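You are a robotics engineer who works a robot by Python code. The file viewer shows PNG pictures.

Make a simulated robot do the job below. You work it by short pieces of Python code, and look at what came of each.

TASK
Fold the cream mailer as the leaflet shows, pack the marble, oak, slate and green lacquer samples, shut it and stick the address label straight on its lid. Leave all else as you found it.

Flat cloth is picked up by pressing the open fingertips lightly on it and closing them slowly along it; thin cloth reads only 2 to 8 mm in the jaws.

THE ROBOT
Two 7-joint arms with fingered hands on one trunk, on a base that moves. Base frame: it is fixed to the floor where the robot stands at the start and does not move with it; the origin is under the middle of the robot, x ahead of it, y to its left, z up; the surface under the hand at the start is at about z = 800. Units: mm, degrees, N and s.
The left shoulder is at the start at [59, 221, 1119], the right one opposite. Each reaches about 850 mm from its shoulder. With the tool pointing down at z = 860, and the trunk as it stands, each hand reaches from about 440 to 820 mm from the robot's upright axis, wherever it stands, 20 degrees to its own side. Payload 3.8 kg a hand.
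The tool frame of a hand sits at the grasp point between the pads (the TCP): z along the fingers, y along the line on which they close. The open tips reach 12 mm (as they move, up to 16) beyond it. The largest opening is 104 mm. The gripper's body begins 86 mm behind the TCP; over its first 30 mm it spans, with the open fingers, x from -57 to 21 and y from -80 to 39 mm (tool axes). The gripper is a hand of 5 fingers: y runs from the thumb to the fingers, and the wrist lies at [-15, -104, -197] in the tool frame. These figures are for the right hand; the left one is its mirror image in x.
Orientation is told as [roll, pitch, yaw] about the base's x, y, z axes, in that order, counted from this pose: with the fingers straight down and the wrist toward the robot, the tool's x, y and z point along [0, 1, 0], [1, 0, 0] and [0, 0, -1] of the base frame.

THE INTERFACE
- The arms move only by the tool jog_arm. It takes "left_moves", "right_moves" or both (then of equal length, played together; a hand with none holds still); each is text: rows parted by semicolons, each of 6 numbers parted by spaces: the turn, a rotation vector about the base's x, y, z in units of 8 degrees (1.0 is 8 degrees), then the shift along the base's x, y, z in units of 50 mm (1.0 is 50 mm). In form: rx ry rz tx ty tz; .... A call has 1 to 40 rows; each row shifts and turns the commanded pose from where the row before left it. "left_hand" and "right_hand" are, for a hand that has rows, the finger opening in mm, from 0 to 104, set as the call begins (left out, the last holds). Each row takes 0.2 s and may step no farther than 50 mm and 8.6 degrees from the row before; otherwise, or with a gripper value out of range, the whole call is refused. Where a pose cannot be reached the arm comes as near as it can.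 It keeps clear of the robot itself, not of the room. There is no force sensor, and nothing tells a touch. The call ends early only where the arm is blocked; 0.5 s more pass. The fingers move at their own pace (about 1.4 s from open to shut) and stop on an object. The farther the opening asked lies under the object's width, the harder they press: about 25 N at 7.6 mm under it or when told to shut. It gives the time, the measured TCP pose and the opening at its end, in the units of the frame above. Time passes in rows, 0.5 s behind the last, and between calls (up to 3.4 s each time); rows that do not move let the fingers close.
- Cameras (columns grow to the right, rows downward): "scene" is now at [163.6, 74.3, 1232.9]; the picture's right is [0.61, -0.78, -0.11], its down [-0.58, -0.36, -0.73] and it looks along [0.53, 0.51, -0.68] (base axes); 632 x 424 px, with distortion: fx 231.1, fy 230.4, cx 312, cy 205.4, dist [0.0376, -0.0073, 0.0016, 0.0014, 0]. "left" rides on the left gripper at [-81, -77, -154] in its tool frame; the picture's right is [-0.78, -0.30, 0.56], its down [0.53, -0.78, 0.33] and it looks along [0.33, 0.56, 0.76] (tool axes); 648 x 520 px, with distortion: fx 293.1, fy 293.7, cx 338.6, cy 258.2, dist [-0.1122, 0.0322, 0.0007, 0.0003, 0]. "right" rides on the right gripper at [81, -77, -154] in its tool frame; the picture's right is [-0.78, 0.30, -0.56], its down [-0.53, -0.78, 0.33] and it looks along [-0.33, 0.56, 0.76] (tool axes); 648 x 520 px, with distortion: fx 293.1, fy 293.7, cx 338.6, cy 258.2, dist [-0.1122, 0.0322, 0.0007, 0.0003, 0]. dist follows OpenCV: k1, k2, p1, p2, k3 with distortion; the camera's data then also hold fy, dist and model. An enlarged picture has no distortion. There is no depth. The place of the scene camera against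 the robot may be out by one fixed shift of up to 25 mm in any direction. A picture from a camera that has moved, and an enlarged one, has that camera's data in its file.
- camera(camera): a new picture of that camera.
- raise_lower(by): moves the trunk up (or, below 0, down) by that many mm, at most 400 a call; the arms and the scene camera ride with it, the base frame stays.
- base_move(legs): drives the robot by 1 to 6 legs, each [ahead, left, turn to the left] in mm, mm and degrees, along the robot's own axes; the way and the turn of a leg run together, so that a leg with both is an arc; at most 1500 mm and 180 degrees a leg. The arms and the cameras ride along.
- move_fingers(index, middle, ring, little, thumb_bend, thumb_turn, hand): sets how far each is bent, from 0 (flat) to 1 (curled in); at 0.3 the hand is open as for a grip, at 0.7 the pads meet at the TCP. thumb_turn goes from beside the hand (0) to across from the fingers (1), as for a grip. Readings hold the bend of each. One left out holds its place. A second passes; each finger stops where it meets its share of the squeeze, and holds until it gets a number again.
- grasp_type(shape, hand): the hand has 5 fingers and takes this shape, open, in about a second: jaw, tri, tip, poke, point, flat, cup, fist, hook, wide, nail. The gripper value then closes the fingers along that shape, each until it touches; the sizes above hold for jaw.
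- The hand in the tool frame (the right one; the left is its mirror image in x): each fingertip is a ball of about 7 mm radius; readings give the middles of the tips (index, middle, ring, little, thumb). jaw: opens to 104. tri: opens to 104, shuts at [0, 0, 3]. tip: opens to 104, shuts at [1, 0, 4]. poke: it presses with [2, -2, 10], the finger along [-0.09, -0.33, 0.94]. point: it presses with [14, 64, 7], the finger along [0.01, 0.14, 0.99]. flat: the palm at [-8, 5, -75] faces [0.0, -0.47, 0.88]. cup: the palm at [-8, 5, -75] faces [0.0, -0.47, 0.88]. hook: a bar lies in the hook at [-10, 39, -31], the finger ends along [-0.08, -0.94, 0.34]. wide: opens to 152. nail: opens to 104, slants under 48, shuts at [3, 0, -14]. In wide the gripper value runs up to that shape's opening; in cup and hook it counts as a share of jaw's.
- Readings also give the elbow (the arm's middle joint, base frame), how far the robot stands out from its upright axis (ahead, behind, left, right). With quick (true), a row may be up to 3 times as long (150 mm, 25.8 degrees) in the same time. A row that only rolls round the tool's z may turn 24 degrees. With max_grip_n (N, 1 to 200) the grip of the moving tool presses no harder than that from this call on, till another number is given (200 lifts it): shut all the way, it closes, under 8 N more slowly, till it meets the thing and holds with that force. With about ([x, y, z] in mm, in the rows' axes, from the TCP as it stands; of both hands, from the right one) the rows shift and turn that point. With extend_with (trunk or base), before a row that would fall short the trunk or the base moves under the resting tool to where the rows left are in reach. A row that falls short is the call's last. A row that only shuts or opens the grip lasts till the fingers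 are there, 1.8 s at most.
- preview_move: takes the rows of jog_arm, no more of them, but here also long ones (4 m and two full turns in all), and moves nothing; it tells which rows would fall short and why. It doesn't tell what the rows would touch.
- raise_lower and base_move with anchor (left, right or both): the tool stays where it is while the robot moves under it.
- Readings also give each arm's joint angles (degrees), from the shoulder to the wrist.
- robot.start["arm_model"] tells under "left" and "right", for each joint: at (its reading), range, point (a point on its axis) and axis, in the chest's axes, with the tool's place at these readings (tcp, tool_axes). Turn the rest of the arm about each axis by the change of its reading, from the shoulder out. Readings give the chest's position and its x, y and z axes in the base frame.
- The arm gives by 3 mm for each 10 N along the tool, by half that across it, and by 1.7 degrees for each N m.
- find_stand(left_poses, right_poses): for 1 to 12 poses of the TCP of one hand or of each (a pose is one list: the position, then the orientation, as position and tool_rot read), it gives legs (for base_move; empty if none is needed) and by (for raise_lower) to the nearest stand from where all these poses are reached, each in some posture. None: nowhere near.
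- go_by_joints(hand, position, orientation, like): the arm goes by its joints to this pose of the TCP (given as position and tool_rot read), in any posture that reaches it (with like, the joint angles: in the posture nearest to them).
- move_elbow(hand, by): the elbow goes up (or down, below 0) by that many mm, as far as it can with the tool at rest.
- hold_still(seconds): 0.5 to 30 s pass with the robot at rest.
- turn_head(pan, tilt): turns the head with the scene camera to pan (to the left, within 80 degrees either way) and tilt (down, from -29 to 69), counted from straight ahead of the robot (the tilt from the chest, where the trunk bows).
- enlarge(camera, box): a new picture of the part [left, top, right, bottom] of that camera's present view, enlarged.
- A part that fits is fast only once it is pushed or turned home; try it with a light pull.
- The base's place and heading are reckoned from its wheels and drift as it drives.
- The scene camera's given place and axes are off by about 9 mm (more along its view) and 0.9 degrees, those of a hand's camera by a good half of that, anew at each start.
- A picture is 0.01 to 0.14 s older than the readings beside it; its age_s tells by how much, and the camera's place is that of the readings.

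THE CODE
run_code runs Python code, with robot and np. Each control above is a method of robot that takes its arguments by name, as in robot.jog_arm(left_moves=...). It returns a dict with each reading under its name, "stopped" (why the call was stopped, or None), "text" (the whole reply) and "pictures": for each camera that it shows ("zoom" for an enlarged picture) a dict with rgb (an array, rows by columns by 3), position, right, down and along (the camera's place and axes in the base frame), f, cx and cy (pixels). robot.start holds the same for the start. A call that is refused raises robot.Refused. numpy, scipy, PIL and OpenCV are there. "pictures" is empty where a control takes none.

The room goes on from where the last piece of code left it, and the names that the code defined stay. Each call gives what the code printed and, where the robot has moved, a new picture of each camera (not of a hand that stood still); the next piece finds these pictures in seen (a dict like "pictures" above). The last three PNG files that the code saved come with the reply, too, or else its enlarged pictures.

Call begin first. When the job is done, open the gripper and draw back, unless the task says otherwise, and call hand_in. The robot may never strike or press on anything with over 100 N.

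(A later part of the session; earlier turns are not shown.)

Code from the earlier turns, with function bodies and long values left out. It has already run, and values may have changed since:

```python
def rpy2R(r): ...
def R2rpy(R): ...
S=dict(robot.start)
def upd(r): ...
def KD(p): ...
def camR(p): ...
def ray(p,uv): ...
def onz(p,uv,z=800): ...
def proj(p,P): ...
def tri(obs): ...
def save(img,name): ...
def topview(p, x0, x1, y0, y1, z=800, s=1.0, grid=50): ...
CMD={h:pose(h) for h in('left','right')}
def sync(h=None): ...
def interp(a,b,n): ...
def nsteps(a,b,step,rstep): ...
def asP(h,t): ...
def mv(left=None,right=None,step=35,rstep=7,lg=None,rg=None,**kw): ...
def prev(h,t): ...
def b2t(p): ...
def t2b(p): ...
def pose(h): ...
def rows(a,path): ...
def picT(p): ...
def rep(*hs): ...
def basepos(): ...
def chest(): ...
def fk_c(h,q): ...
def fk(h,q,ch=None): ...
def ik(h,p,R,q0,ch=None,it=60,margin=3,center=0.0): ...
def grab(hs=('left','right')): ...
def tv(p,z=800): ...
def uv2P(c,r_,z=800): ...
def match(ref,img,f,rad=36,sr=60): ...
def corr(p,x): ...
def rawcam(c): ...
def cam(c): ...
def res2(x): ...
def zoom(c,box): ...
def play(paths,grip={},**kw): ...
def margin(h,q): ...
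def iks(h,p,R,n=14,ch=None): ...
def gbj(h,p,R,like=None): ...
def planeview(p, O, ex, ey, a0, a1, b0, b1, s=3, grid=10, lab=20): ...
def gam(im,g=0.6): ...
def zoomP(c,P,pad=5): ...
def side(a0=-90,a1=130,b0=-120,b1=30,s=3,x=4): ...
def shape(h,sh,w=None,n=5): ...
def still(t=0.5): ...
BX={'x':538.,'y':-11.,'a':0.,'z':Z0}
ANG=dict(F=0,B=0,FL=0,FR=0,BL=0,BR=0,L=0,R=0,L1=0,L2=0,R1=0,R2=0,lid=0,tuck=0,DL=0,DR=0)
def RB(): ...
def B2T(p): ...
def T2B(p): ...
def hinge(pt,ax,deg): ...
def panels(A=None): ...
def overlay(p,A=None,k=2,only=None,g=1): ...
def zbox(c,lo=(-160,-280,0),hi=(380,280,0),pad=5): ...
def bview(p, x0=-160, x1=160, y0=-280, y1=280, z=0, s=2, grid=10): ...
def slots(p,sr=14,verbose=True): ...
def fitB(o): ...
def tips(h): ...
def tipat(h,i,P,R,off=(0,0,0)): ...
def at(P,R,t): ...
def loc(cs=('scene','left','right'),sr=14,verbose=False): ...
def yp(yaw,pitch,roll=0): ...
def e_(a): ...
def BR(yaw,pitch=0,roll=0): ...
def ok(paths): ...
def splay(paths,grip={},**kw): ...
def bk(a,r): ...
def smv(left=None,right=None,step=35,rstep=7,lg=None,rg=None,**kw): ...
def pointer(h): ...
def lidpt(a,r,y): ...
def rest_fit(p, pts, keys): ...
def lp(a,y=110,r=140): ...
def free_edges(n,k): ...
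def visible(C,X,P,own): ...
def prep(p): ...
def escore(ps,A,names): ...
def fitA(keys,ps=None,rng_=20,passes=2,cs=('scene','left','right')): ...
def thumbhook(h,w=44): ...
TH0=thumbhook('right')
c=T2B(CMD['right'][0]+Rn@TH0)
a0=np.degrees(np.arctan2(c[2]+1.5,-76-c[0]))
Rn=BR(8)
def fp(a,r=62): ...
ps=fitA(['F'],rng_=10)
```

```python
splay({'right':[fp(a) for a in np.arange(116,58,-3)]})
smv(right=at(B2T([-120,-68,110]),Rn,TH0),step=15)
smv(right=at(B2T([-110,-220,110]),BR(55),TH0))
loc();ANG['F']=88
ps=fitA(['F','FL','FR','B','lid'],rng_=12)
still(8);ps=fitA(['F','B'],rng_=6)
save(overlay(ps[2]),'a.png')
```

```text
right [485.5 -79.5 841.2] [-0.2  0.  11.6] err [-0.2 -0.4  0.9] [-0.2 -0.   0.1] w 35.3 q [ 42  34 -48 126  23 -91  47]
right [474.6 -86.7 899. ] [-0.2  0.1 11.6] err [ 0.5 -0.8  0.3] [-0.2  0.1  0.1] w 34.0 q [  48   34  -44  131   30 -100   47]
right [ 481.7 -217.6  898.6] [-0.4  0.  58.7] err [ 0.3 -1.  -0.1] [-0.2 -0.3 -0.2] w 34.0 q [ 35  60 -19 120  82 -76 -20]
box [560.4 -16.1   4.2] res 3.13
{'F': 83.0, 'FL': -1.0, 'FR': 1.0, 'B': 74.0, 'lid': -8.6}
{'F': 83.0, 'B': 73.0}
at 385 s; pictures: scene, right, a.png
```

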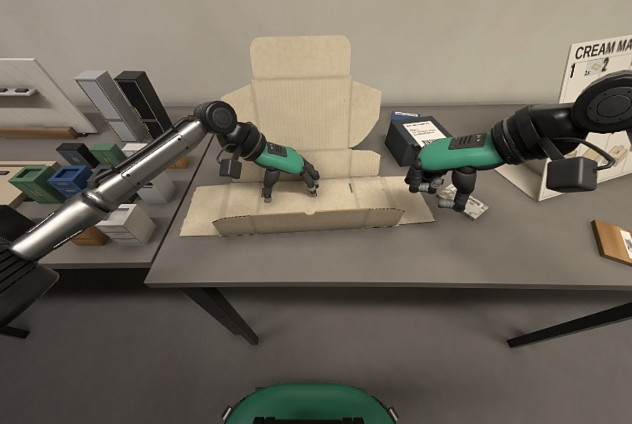

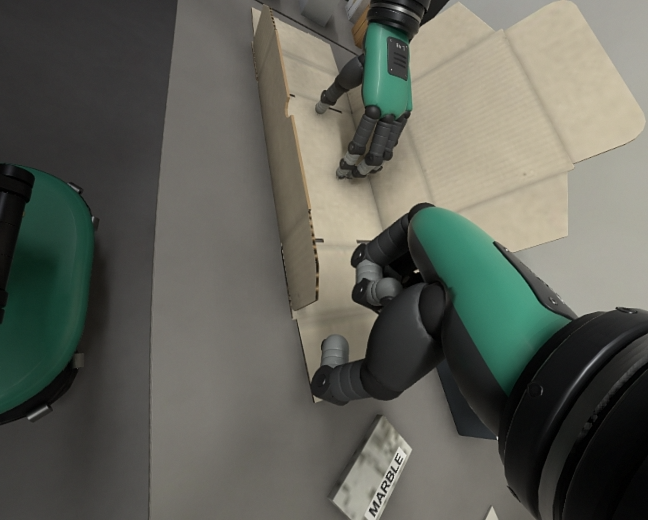

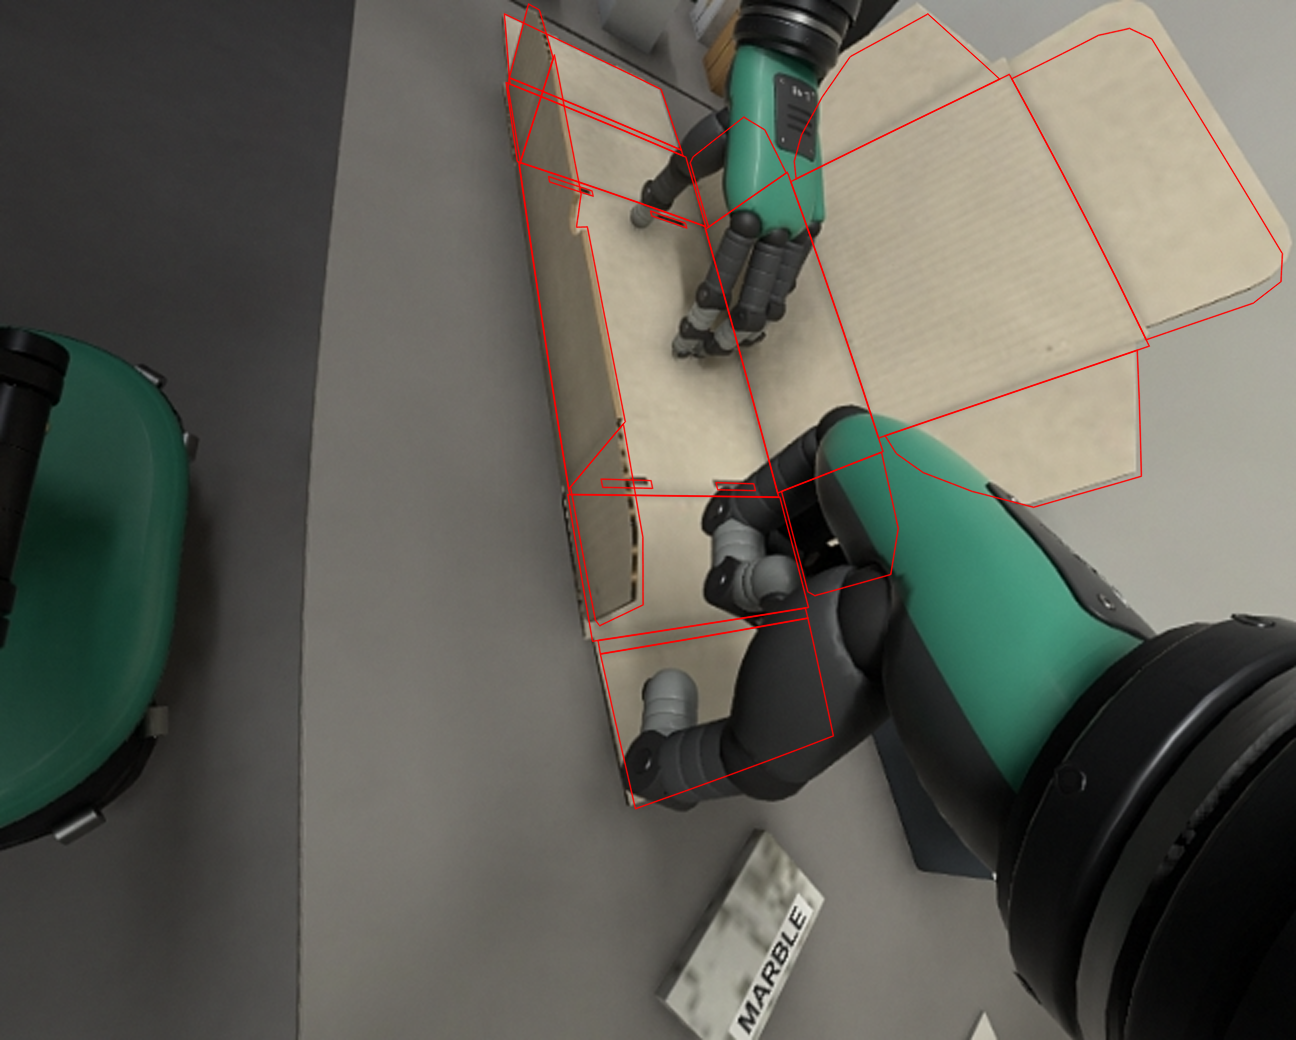

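```python
def fitP(ps,names=('L','L2','R','R2'),rr=4):
    ps=[prep(p) for p in ps]
    for it in range(2):
        for k,st in(('x',.5),('a',.2),('y',.5)):
            v0=BX[k];best=None
            for d in np.arange(-rr*2,rr*2+1)*st/(1+it):
                BX[k]=v0+d;s=escore(ps,{},names)
                if best is None or s>best[0]:best=(s,BX[k])
            BX[k]=best[1]
    print('box',{k:round(float(v),1) for k,v in BX.items()})
fitP(ps)
Rn=BR(8)
smv(right=at(B2T([-120,-62,100]),Rn,TH0))
smv(right=fp(62),step=12)
splay({'right':[fp(a) for a in np.arange(65,126,2.5)]});rep('left')
ANG['F']=130;ps=[cam(c) for c in('scene','left','right')];fitP(ps)
ps=fitA(['F'],ps,rng_=8)
splay({'right':[fp(a) for a in np.arange(122,62,-3)]})
smv(right=at(B2T([-120,-68,110]),Rn,TH0),step=15)
smv(right=at(B2T([-110,-220,110]),BR(55),TH0))
ANG['F']=88;ps=[cam(c) for c in('scene','left','right')];fitP(ps)
ps=fitA(['F','FL','FR','B','lid'],ps,rng_=8)
save(overlay(ps[2]),'a.png')
```

```text
box {'x': 559.4, 'y': -13.8, 'a': 4.2, 'z': 804.2}
right [472.8 -78.5 888.5] [ 0.1  0.  12.2] err [-1.   0.8 -0.2] [0.1 0.  0. ] w 34.0 q [ 47  33 -45 131  28 -99  48]
right [487.7 -79.1 842.2] [ 0.1  0.  12.3] err [-1.  -0.8  0.3] [0.1 0.  0.1] w 34.7 q [ 43  34 -48 126  24 -90  46]
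right [553.1 -73.8 839.2] [ 0.1  0.  12.3] err [-0.1 -0.2  1.2] [0.1 0.  0.1] w 35.2 q [ 49  29 -48 112  26 -85  41]
left [572.5  25.6 812.6] [  0.5  -0.8 -78.4] err [-0.9 -0.9  4.9] [-0.7 -0.6  0.1] w 93.0 q [ 60  29 -52  86  77 -71 -39]
box {'x': 559.4, 'y': -13.8, 'a': 4.1, 'z': 804.2}
{'F': 134.0}
right [491.  -79.  843.2] [ 0.1  0.  12.3] err [-0.5 -1.2 -0.2] [0.1 0.  0.1] w 34.5 q [ 43  34 -47 126  24 -90  46]
right [474.3 -85.7 898.5] [ 0.1 -0.1 12.2] err [ 0.2 -0.6 -0.2] [ 0.1 -0.1  0. ] w 35.1 q [ 48  34 -44 132  30 -99  47]
right [ 481.5 -216.4  898.1] [-0.3 -0.2 59. ] err [-0.3 -0.4 -0.6] [ 0.  -0.4 -0.1] w 35.1 q [ 36  60 -20 120  83 -75 -20]
box {'x': 559.1, 'y': -15.3, 'a': 4.1, 'z': 804.2}
{'F': 88.0, 'FL': 0.0, 'FR': 1.0, 'B': 73.0, 'lid': -6.2}
at 401 s; pictures: scene, a.png
```

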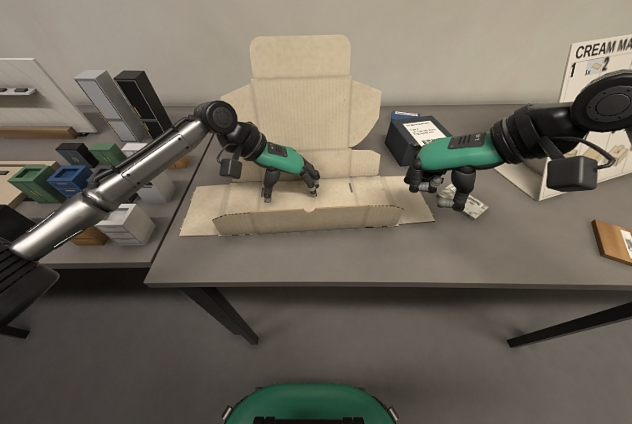

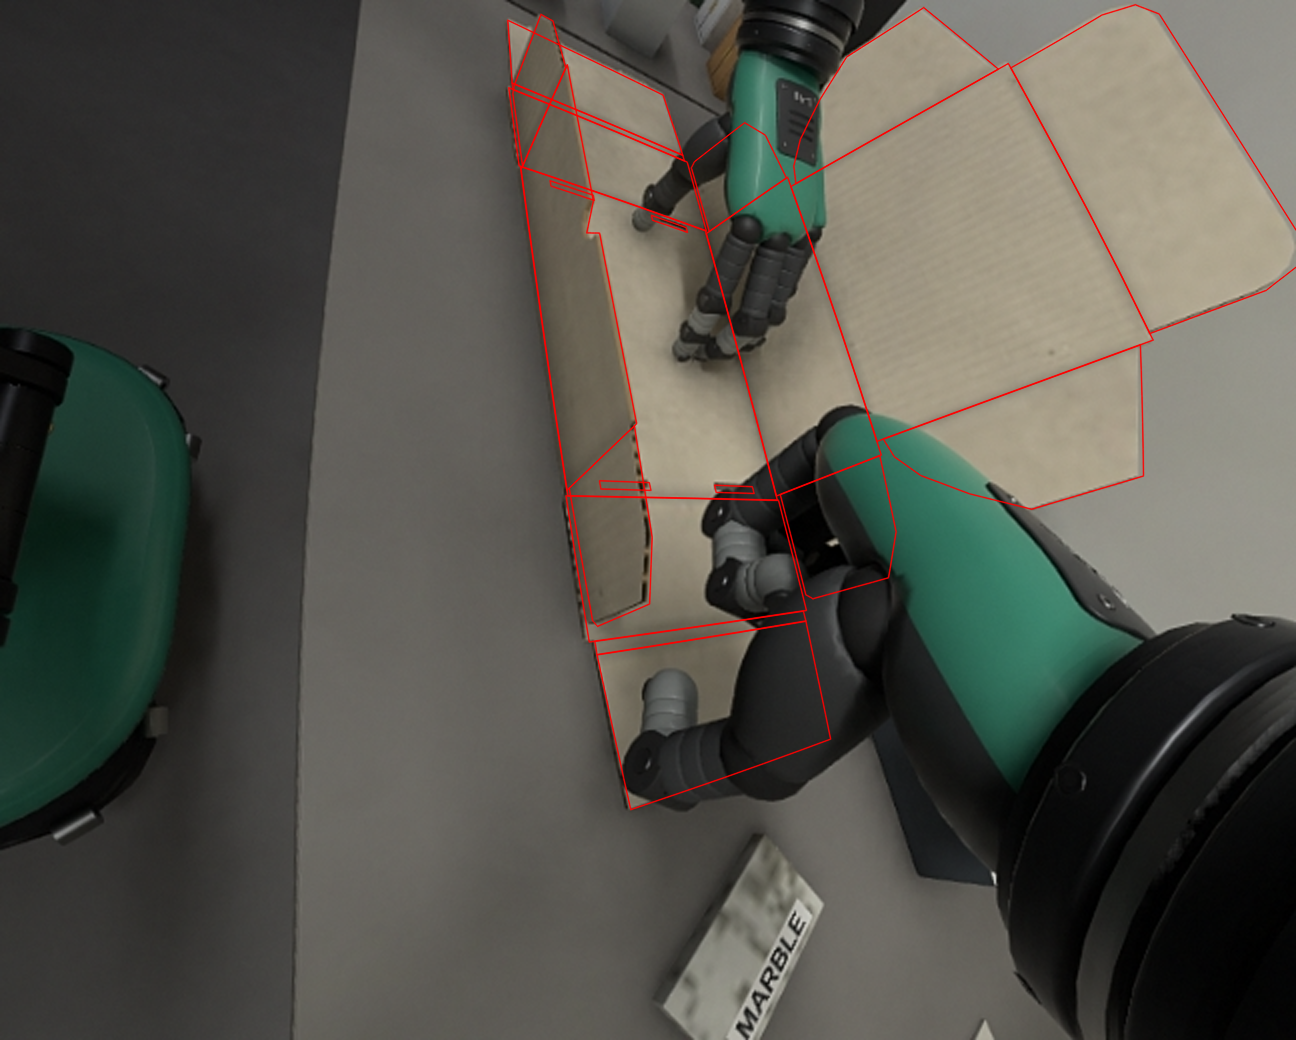

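```python
def earpt(n,a,r=54,hz=52,off=10):
    s=1 if n[1]=='L' else -1
    M=hinge([-76,0,0],[0,1,0],ANG['F']) if n[0]=='F' else hinge([76,0,0],[0,-1,0],ANG['B'])
    M=M@hinge([0,s*110,0],[s,0,0],a)
    return (M@np.array([(-1 if n[0]=='F' else 1)*(76+hz),s*(110+r),-off,1]))[:3]
shape('right','point');still(0.5);PR=np.array(S['right_fingertips'][0]);print(PR)
def eR(a): return at(B2T(earpt('FR',a)),BR(np.interp(a,[0,130],[35,15]),np.interp(a,[0,60],[12,20])),PR)
p=eR(-12);smv(right=(p[0]+[0,0,45],p[1]));smv(right=p,step=15)
ok({'right':[eR(a) for a in np.arange(-8,150,4)]})
splay({'right':[eR(a) for a in np.arange(-8,101,4)]});print(S['right_fingertips'][0])
ANG['FR']=92;ps=fitA(['FR','F'],rng_=15)
save(overlay(ps[2]),'a.png')
```

```text
[13.3 61.5 -0.4]
right [ 432.4 -231.2  911.8] [-0.2 11.5 39. ] err [-1.2 -0.3 -1. ] [ 0.2 -0.5 -0. ] w 96.3 q [ 38  66 -21 132  75 -85  10]
right [ 432.4 -231.2  866.6] [ 0.1 12.  39. ] err [-1.2 -0.3 -1.2] [ 0.1  0.1 -0.1] w 96.3 q [ 32  66 -23 131  70 -79   8]
right [ 495.9 -163.7  877.5] [-0.1 19.9 23.7] err [-0.5 -1.1 -1.2] [-0.  -0.1  0. ] w 96.3 q [  55   40  -40  113   55 -101   26]
[13.3, 61.5, -0.4]
{'FR': 94.0, 'F': 106.0}
at 412 s; pictures: scene, right, a.png
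```

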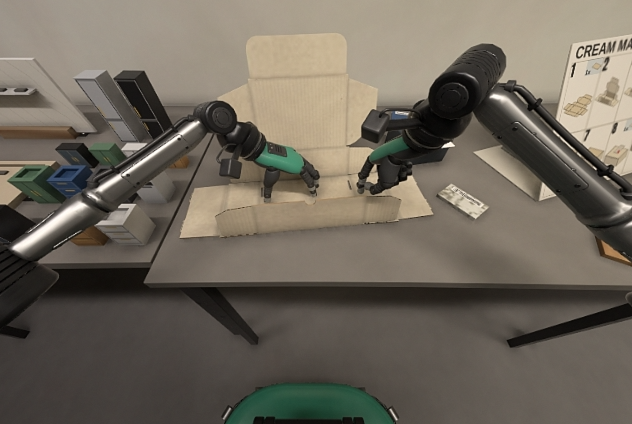

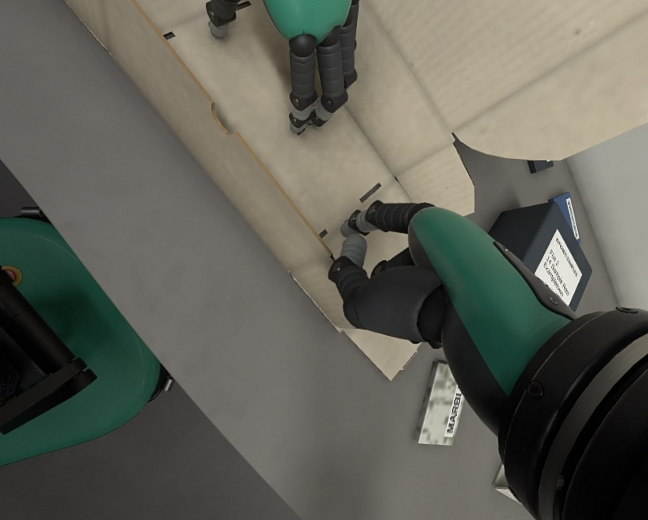

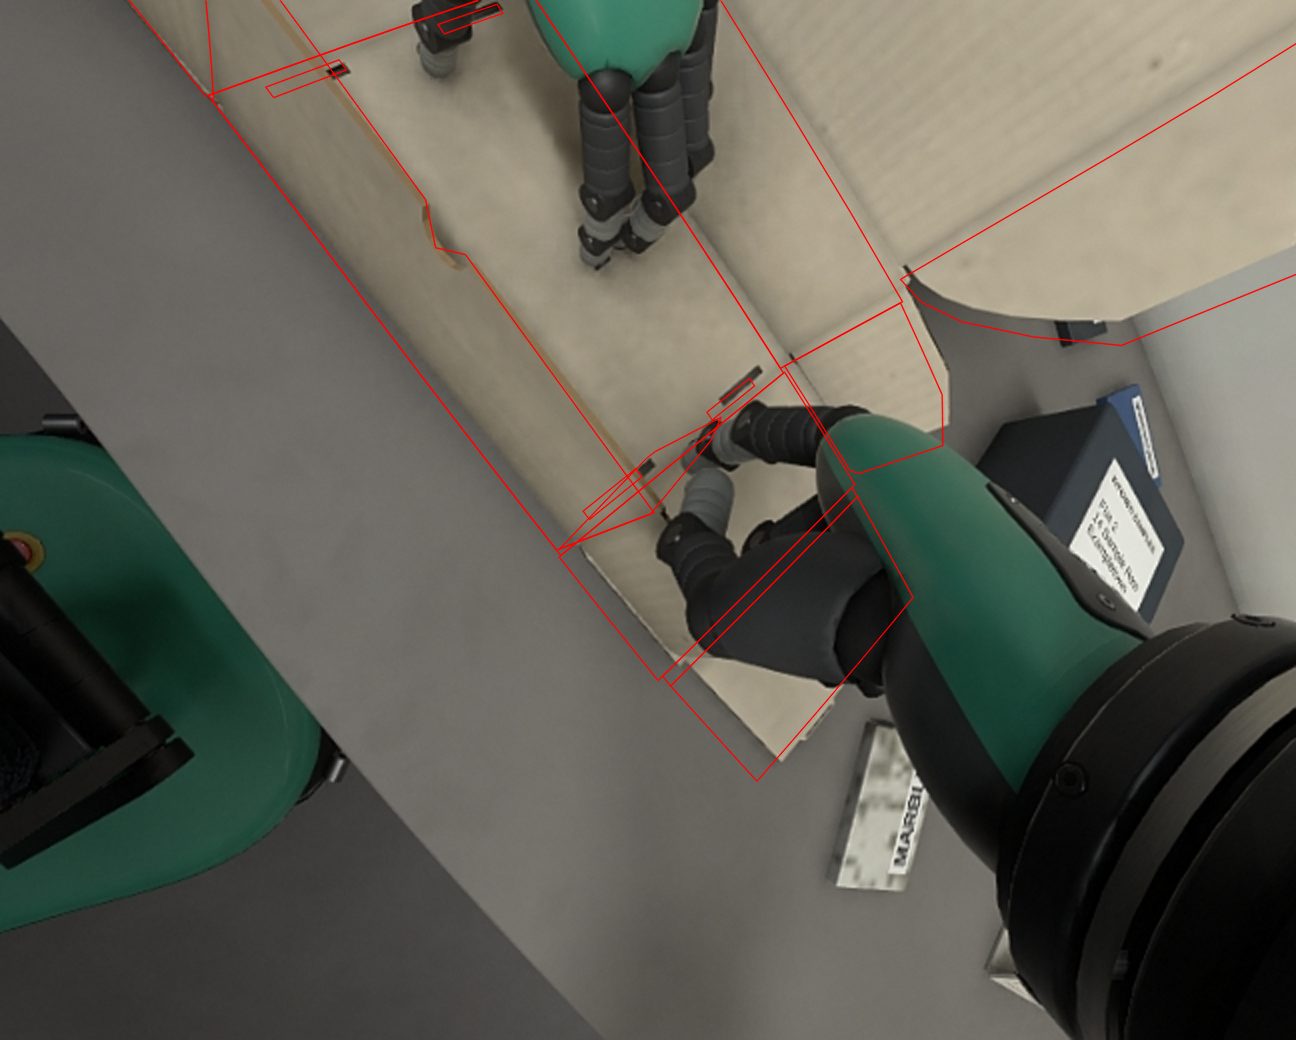

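```python
smv(right=(CMD['right'][0]+[0,0,50],None),step=10)
smv(right=(B2T([-100,-220,120]),BR(55)))
ANG.update(F=90,FR=0)
loc(verbose=True)
ps=[cam(c) for c in('scene','left','right')];fitP(ps)
ps=fitA(['F','FL','FR','B','lid'],ps,rng_=15)
save(overlay(ps[2]),'a.png');save(overlay(zbox('scene',(-100,-270,0),(80,270,80))),'b.png')
```

```text
right [ 495.6 -162.7  928.2] [-0.2 20.  23.8] err [-0.8 -0.2 -0.5] [-0.2 -0.1  0.2] w 96.3 q [  64   42  -43  113   63 -104   29]
right [ 475.3 -243.5  923.7] [-0.3  0.1 58.8] err [ 0.2 -1.6 -0.5] [-0.2 -0.2 -0.3] w 96.3 q [ 37  69 -20 120  91 -72 -22]
(40, 106.3) 0.55 [ 41.9 109.9]
(40, -106.3) 0.87 [  50.1 -102.2]
(-40, 106.3) 0.42 [-33.4 119.2]
(-40, -106.3) 0.29 [ -28.1 -122.9]
(40, 106.3) 0.83 [ 41.1 106.2]
(40, -106.3) 0.92 [  48.4 -103.9]
(-40, 106.3) 0.61 [-38.6 103.4]
(-40, -106.3) 0.75 [ -31.9 -106.9]
(40, 106.3) 0.74 [ 40.4 106.7]
(40, -106.3) 0.47 [  49.1 -107.2]
(-40, 106.3) 0.24 [-25.4 100.4]
(-40, -106.3) 0.1 [-38.1 -90.2]
box [564.1 -14.3   6.2] res 2.18
box {'x': 564.1, 'y': -15.0, 'a': 6.2, 'z': 804.2}
{'F': 103.0, 'FL': -3.0, 'FR': -1.0, 'B': 74.0, 'lid': -7.6}
at 416 s; pictures: scene, right, a.png, b.png
```

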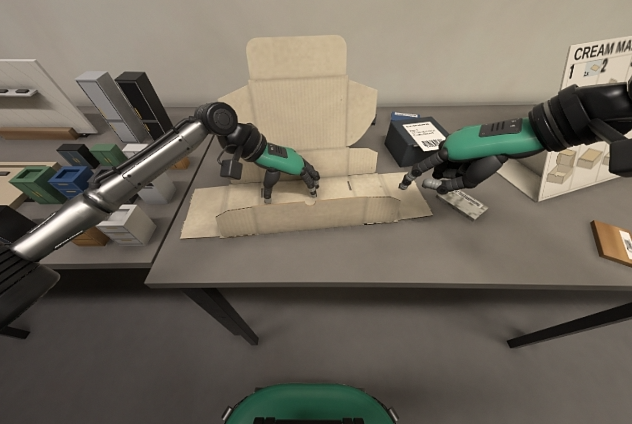

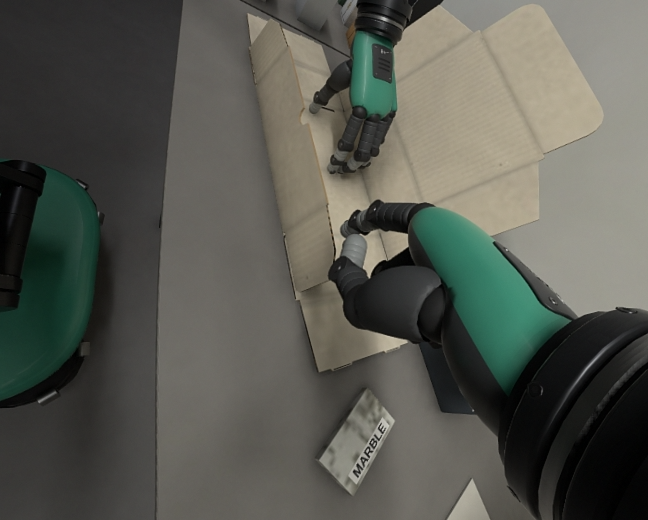

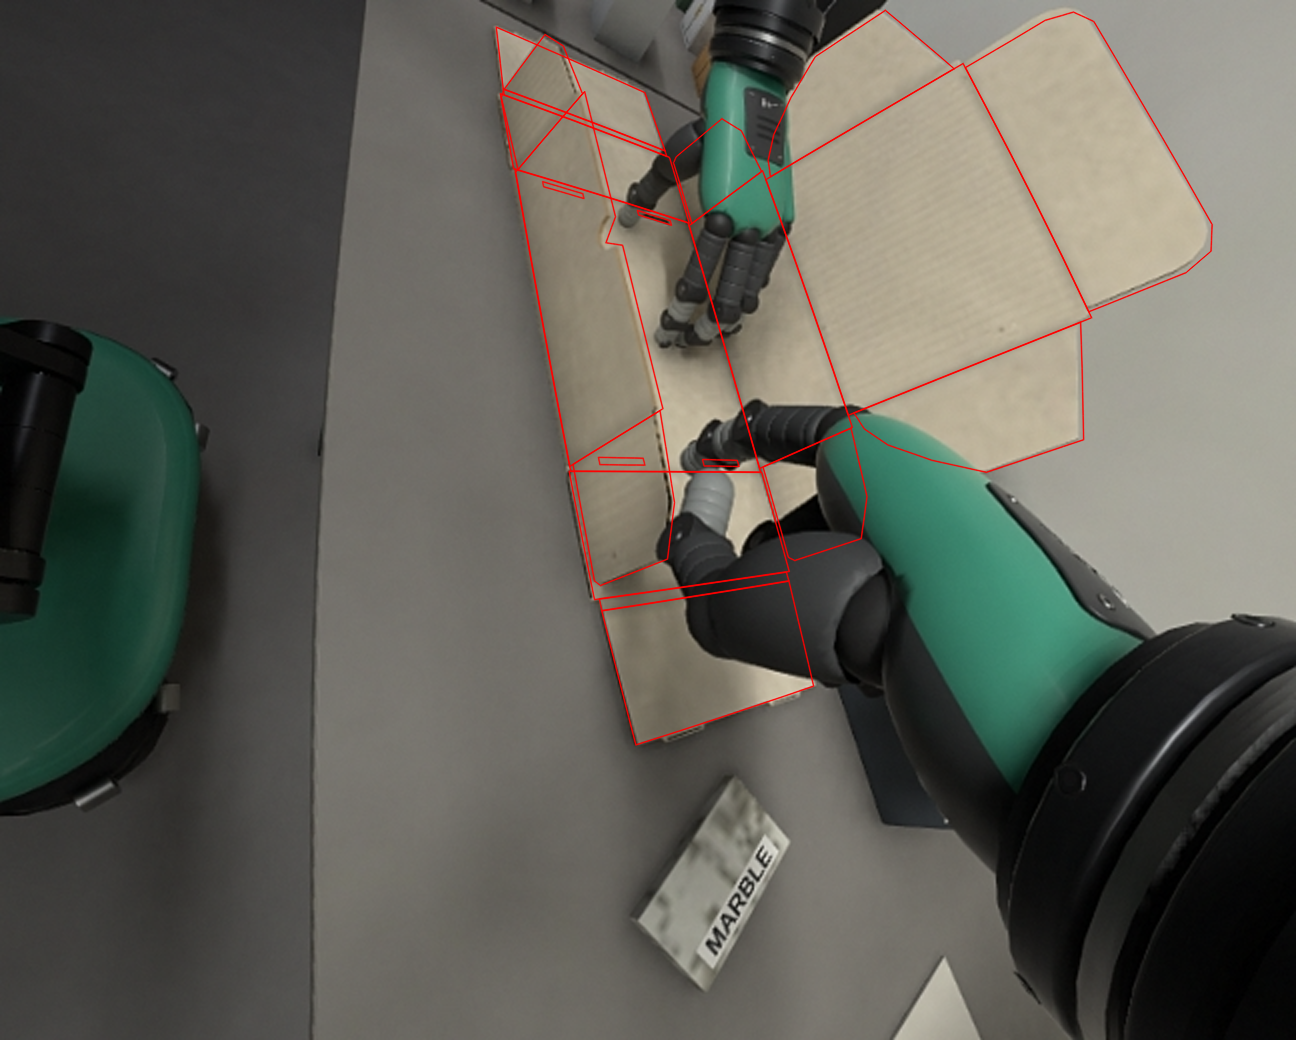

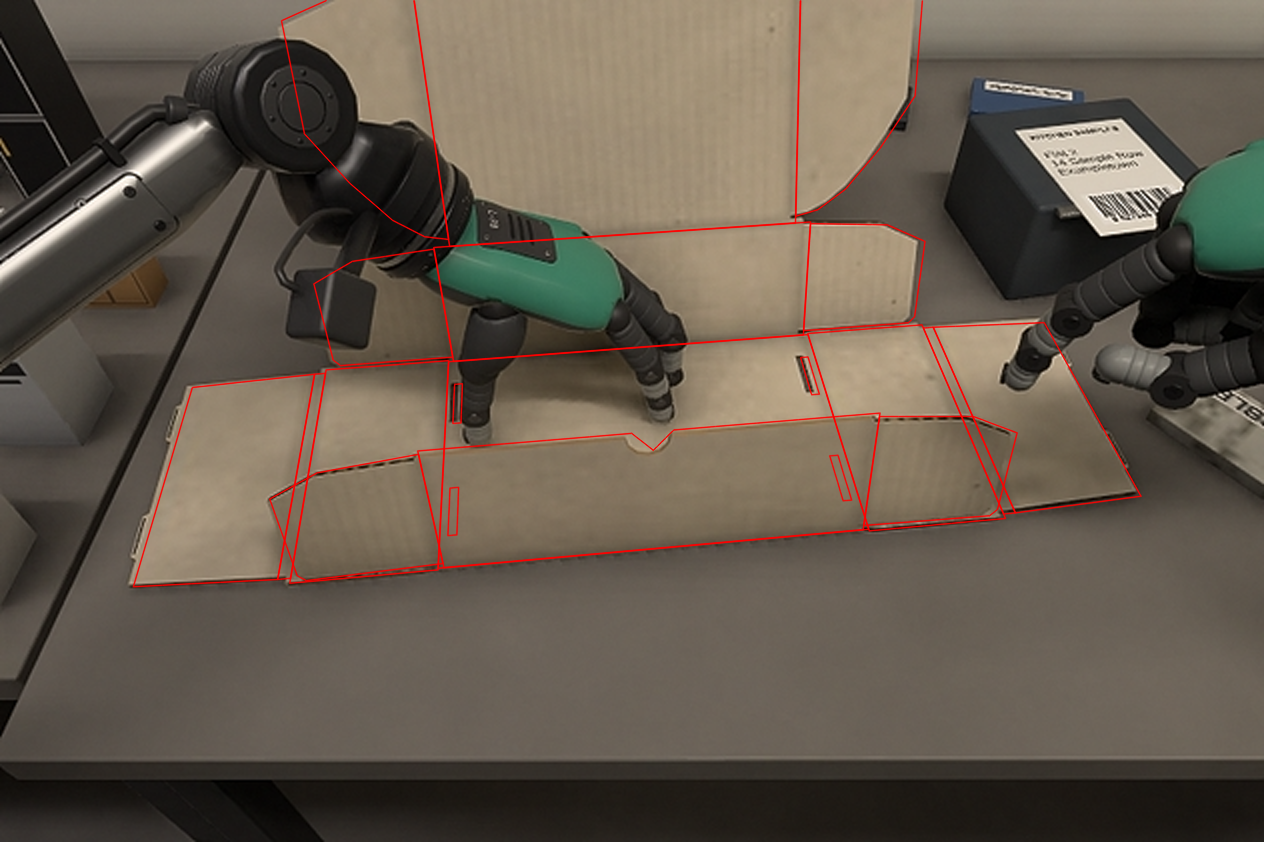

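```python
ANG.update(FL=0,FR=0)
Rp=BR(20,20)
smv(right=at(B2T([-40,-75,100]),Rp,PR))
smv(right=at(B2T([-42,-75,56]),Rp,PR),step=12)
smv(right=at(B2T([-86,-75,54]),Rp,PR),step=4)
ANG['F']=72;ps=fitA(['F'],rng_=12)
smv(right=at(B2T([-45,-75,56]),Rp,PR),step=6)
smv(right=at(B2T([-45,-85,100]),Rp,PR),step=15)
smv(right=(B2T([-100,-220,120]),BR(55)))
ANG['F']=88;ps=[cam(c) for c in('scene','left','right')];fitP(ps)
ps=fitA(['F','FL','FR'],ps,rng_=15)
save(overlay(ps[2]),'a.png')
```

```text
right [ 486.4 -131.   924.2] [-0.6 20.  25.8] err [ 0.2  0.4 -0.6] [-0.5 -0.2 -0.2] w 96.3 q [  65   38  -46  114   61 -104   31]
right [ 484.2 -131.8  880.1] [-0.5 20.1 26.2] err [-0.1 -0.2 -0.7] [-0.5 -0.1  0.2] w 96.3 q [ 60  40 -48 115  57 -99  30]
right [ 441.3 -136.2  877.7] [-0.2 19.9 26. ] err [ 0.7  0.1 -1.1] [-0.1 -0.2 -0.1] w 0.0 q [  56   44  -47  125   58 -100   35]
{'F': 76.0}
right [ 482.3 -131.9  880.3] [-0.2 20.  26.1] err [ 1.1  0.  -0.5] [-0.2 -0.1 -0. ] w 0.0 q [ 60  40 -48 115  58 -99  30]
right [ 482.2 -144.   923.4] [-0.2 20.  26.1] err [-0.1 -2.1 -1.4] [-0.2 -0.1 -0. ] w 0.0 q [  64   40  -44  116   62 -104   30]
right [ 487.7 -243.7  924.1] [-0.1 -0.2 61.2] err [-0.6  0.8 -0.1] [ 0.1 -0.2  0. ] w 0.0 q [ 41  66 -22 116  92 -75 -26]
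box {'x': 565.1, 'y': -13.0, 'a': 6.3, 'z': 804.2}
{'F': 88.0, 'FL': -1.0, 'FR': 1.0}
at 426 s; pictures: scene, right, a.png
```

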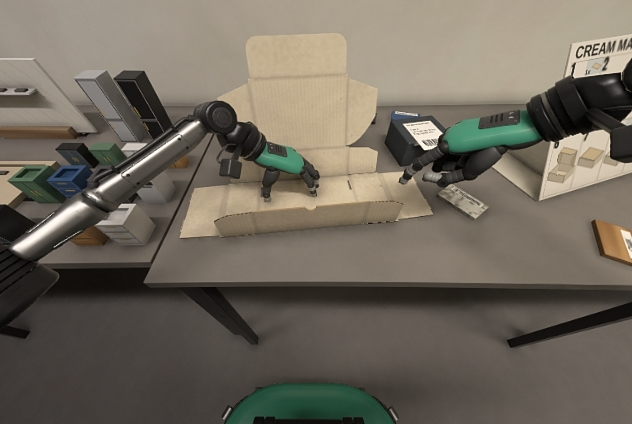

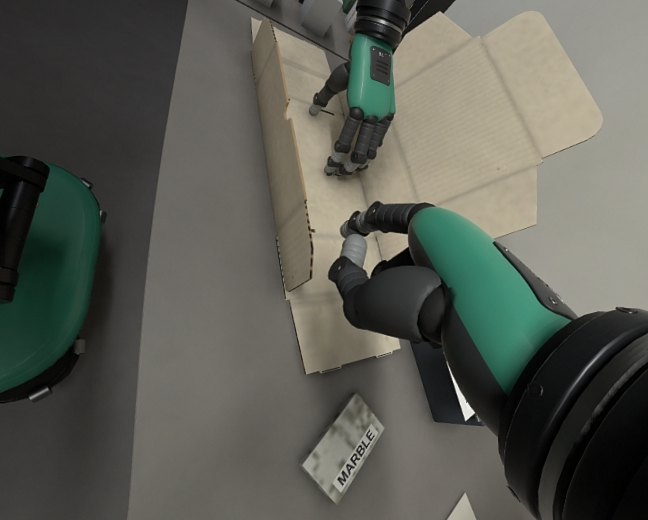

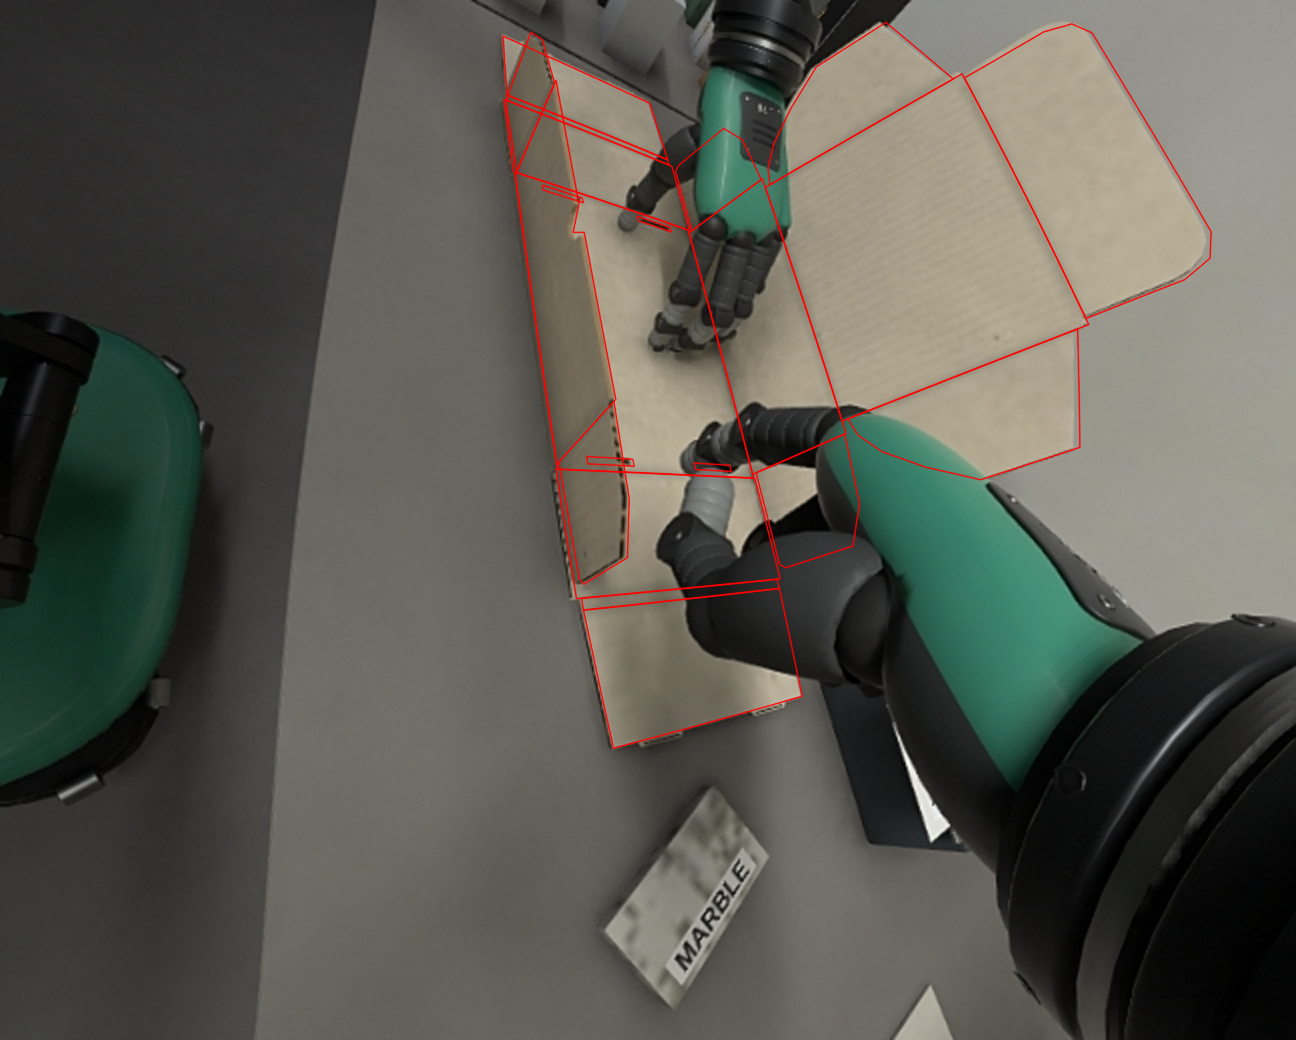

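```python
smv(left=(CMD['left'][0]+[0,0,12],None),step=6)
smv(left=(B2T([-30,10,15]),BR(-90)),step=12)
smv(left=(B2T([-58,10,14]),BR(-90)),step=4)
B0=dict(BX);path=[]
for t in np.linspace(0,1,20)[1:]:
    for k,v in(('x',508),('y',-16),('a',0)): BX[k]=B0[k]+(v-B0[k])*t
    path.append((B2T([-58-4*min(1,3*t),10,14]),BR(-90)))
splay({'left':path})
loc(verbose=True)
ps=[cam(c) for c in('scene','left','right')];fitP(ps)
ps=fitA(['F'],ps,rng_=15)
save(overlay(ps[2]),'a.png')
```

```text
left [571.6  26.6 819.5] [  0.   -0.1 -78.7] err [-1.8  0.2 -0.2] [-0.1 -0.  -0.2] w 90.4 q [ 61  29 -51  86  77 -72 -38]
left [532.8  -7.  820.8] [  0.3   0.1 -83.6] err [-1.3 -0.7  1.6] [ 0.1 -0.3  0.1] w 90.5 q [ 60  29 -53  93  76 -73 -36]
left [503.9  -8.8 819.5] [  0.3  -0.  -83.6] err [-2.4  0.6  1.3] [ 0.  -0.3  0.1] w 90.5 q [ 58  32 -55 100  75 -72 -32]
left [442.9  -6.5 818.7] [  0.   -0.1 -90. ] err [-3.1 -0.5  0.5] [-0.1 -0.  -0. ] w 89.9 q [ 53  37 -55 111  76 -72 -32]
(40, 106.3) 0.3 [ 38.9 106.7]
(40, -106.3) 0.91 [  39.9 -105.2]
(-40, 106.3) 0.38 [-41.1 106.4]
(-40, -106.3) 0.42 [ -40.6 -105.4]
(40, 106.3) 0.31 [37.1 99.7]
(40, -106.3) 0.21 [  36.9 -117.9]
(-40, 106.3) 0.31 [-54.9 113.9]
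(-40, -106.3) 0.24 [ -52.4 -118.7]
(40, 106.3) 0.37 [ 37.4 113.7]
(40, -106.3) 0.93 [  40.1 -106.4]
(-40, 106.3) 0.43 [-48.1 120.2]
(-40, -106.3) 0.87 [ -40.1 -106.9]
box [506.5 -16.1   0.8] res 0.63
box {'x': 507.5, 'y': -16.6, 'a': 0.5, 'z': 804.2}
{'F': 85.0}
at 435 s; pictures: scene, left, a.png
```

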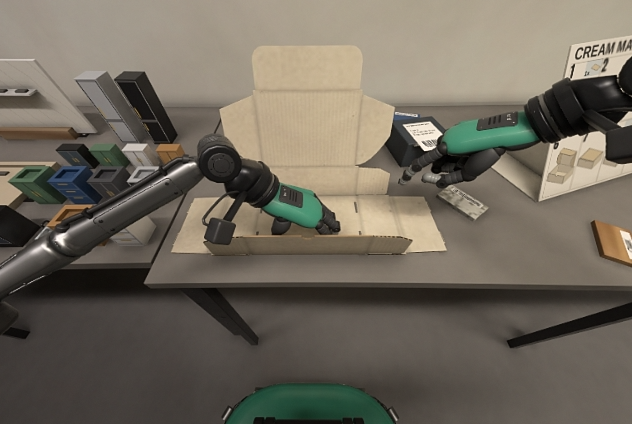

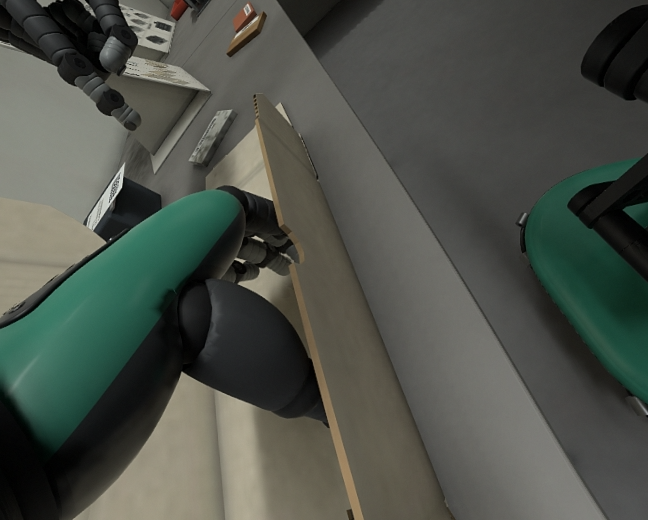

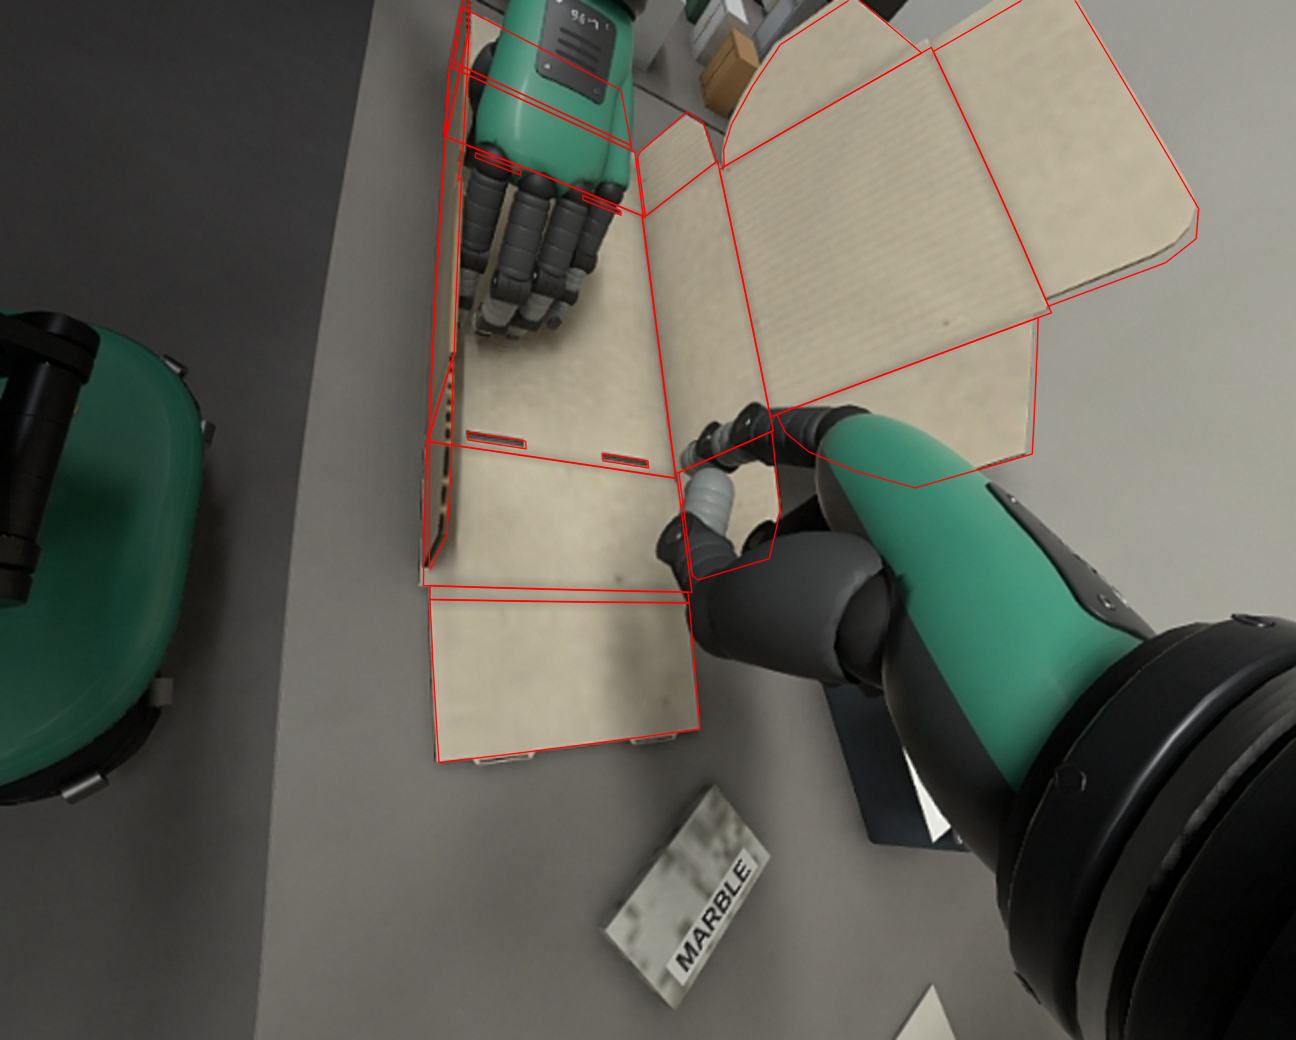

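```python
c=T2B(CMD['left'][0]);print(c)
smv(left=(B2T([c[0]+1,27,16]),BR(-90)),step=6)
smv(left=(B2T([c[0]+1,27,4]),BR(-90)),step=5)
IR=pointer('right')
def eR(a): return at(B2T(earpt('FR',a,r=57,hz=30)),BR(np.interp(a,[0,70,110],[55,85,95]),5),IR)
p=eR(-10);smv(right=(p[0]+[0,-10,80],p[1]));smv(right=p,step=15)
ok({'right':[eR(a) for a in np.arange(-8,150,4)]})
splay({'right':[eR(a) for a in np.arange(-6,56,3)]});print(S['right_fingertips'][0])
ANG['FR']=45;ps=fitA(['FR','F'],rng_=20)
save(overlay(ps[2]),'a.png')
```

```text
[-61.4  11.1  14. ]
left [444.3   9.9 822.5] [  0.1  -0.1 -89.6] err [-2.5 -0.   2.3] [-0.1 -0.1 -0.1] w 89.9 q [ 52  39 -53 112  78 -72 -33]
left [446.    9.2 813.4] [  0.1  -0.8 -89.5] err [-0.9 -0.7  5.2] [-0.8 -0.1 -0. ] w 89.3 q [ 52  39 -54 112  77 -71 -34]
[[10.9, 96.6, -25.0], [-9.9, -7.0, -57.5], [-24.9, -9.9, -62.9], [-36.9, -9.9, -65.6], [16.9, 30.1, -27.9]] [0.0, 1.0, 1.0, 1.0, 0.98, 0.88]
right [ 364.2 -280.1  893.6] [-0.3  4.8 55.3] err [ 0.3 -1.  -2.3] [-0.  -0.4 -0.2] w 51.3 q [ 34 116 -37 140 117 -36 -33]
right [ 363.7 -270.5  814.7] [-0.1  5.  55.3] err [-0.2 -1.4 -1.2] [-0.1 -0.1 -0.2] w 51.3 q [ 18 106 -35 137  95 -29 -22]
right [ 461.6 -267.6  820. ] [-0.1  4.9 78.6] err [ 0.1 -0.5 -1.1] [ 0.1 -0.1 -0. ] w 52.3 q [ 34  66 -29 111  93 -73 -51]
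[11.4, 95.8, -26.7]
{'FR': 61.0, 'F': 86.0}
at 449 s; pictures: scene, right, left, a.png
```

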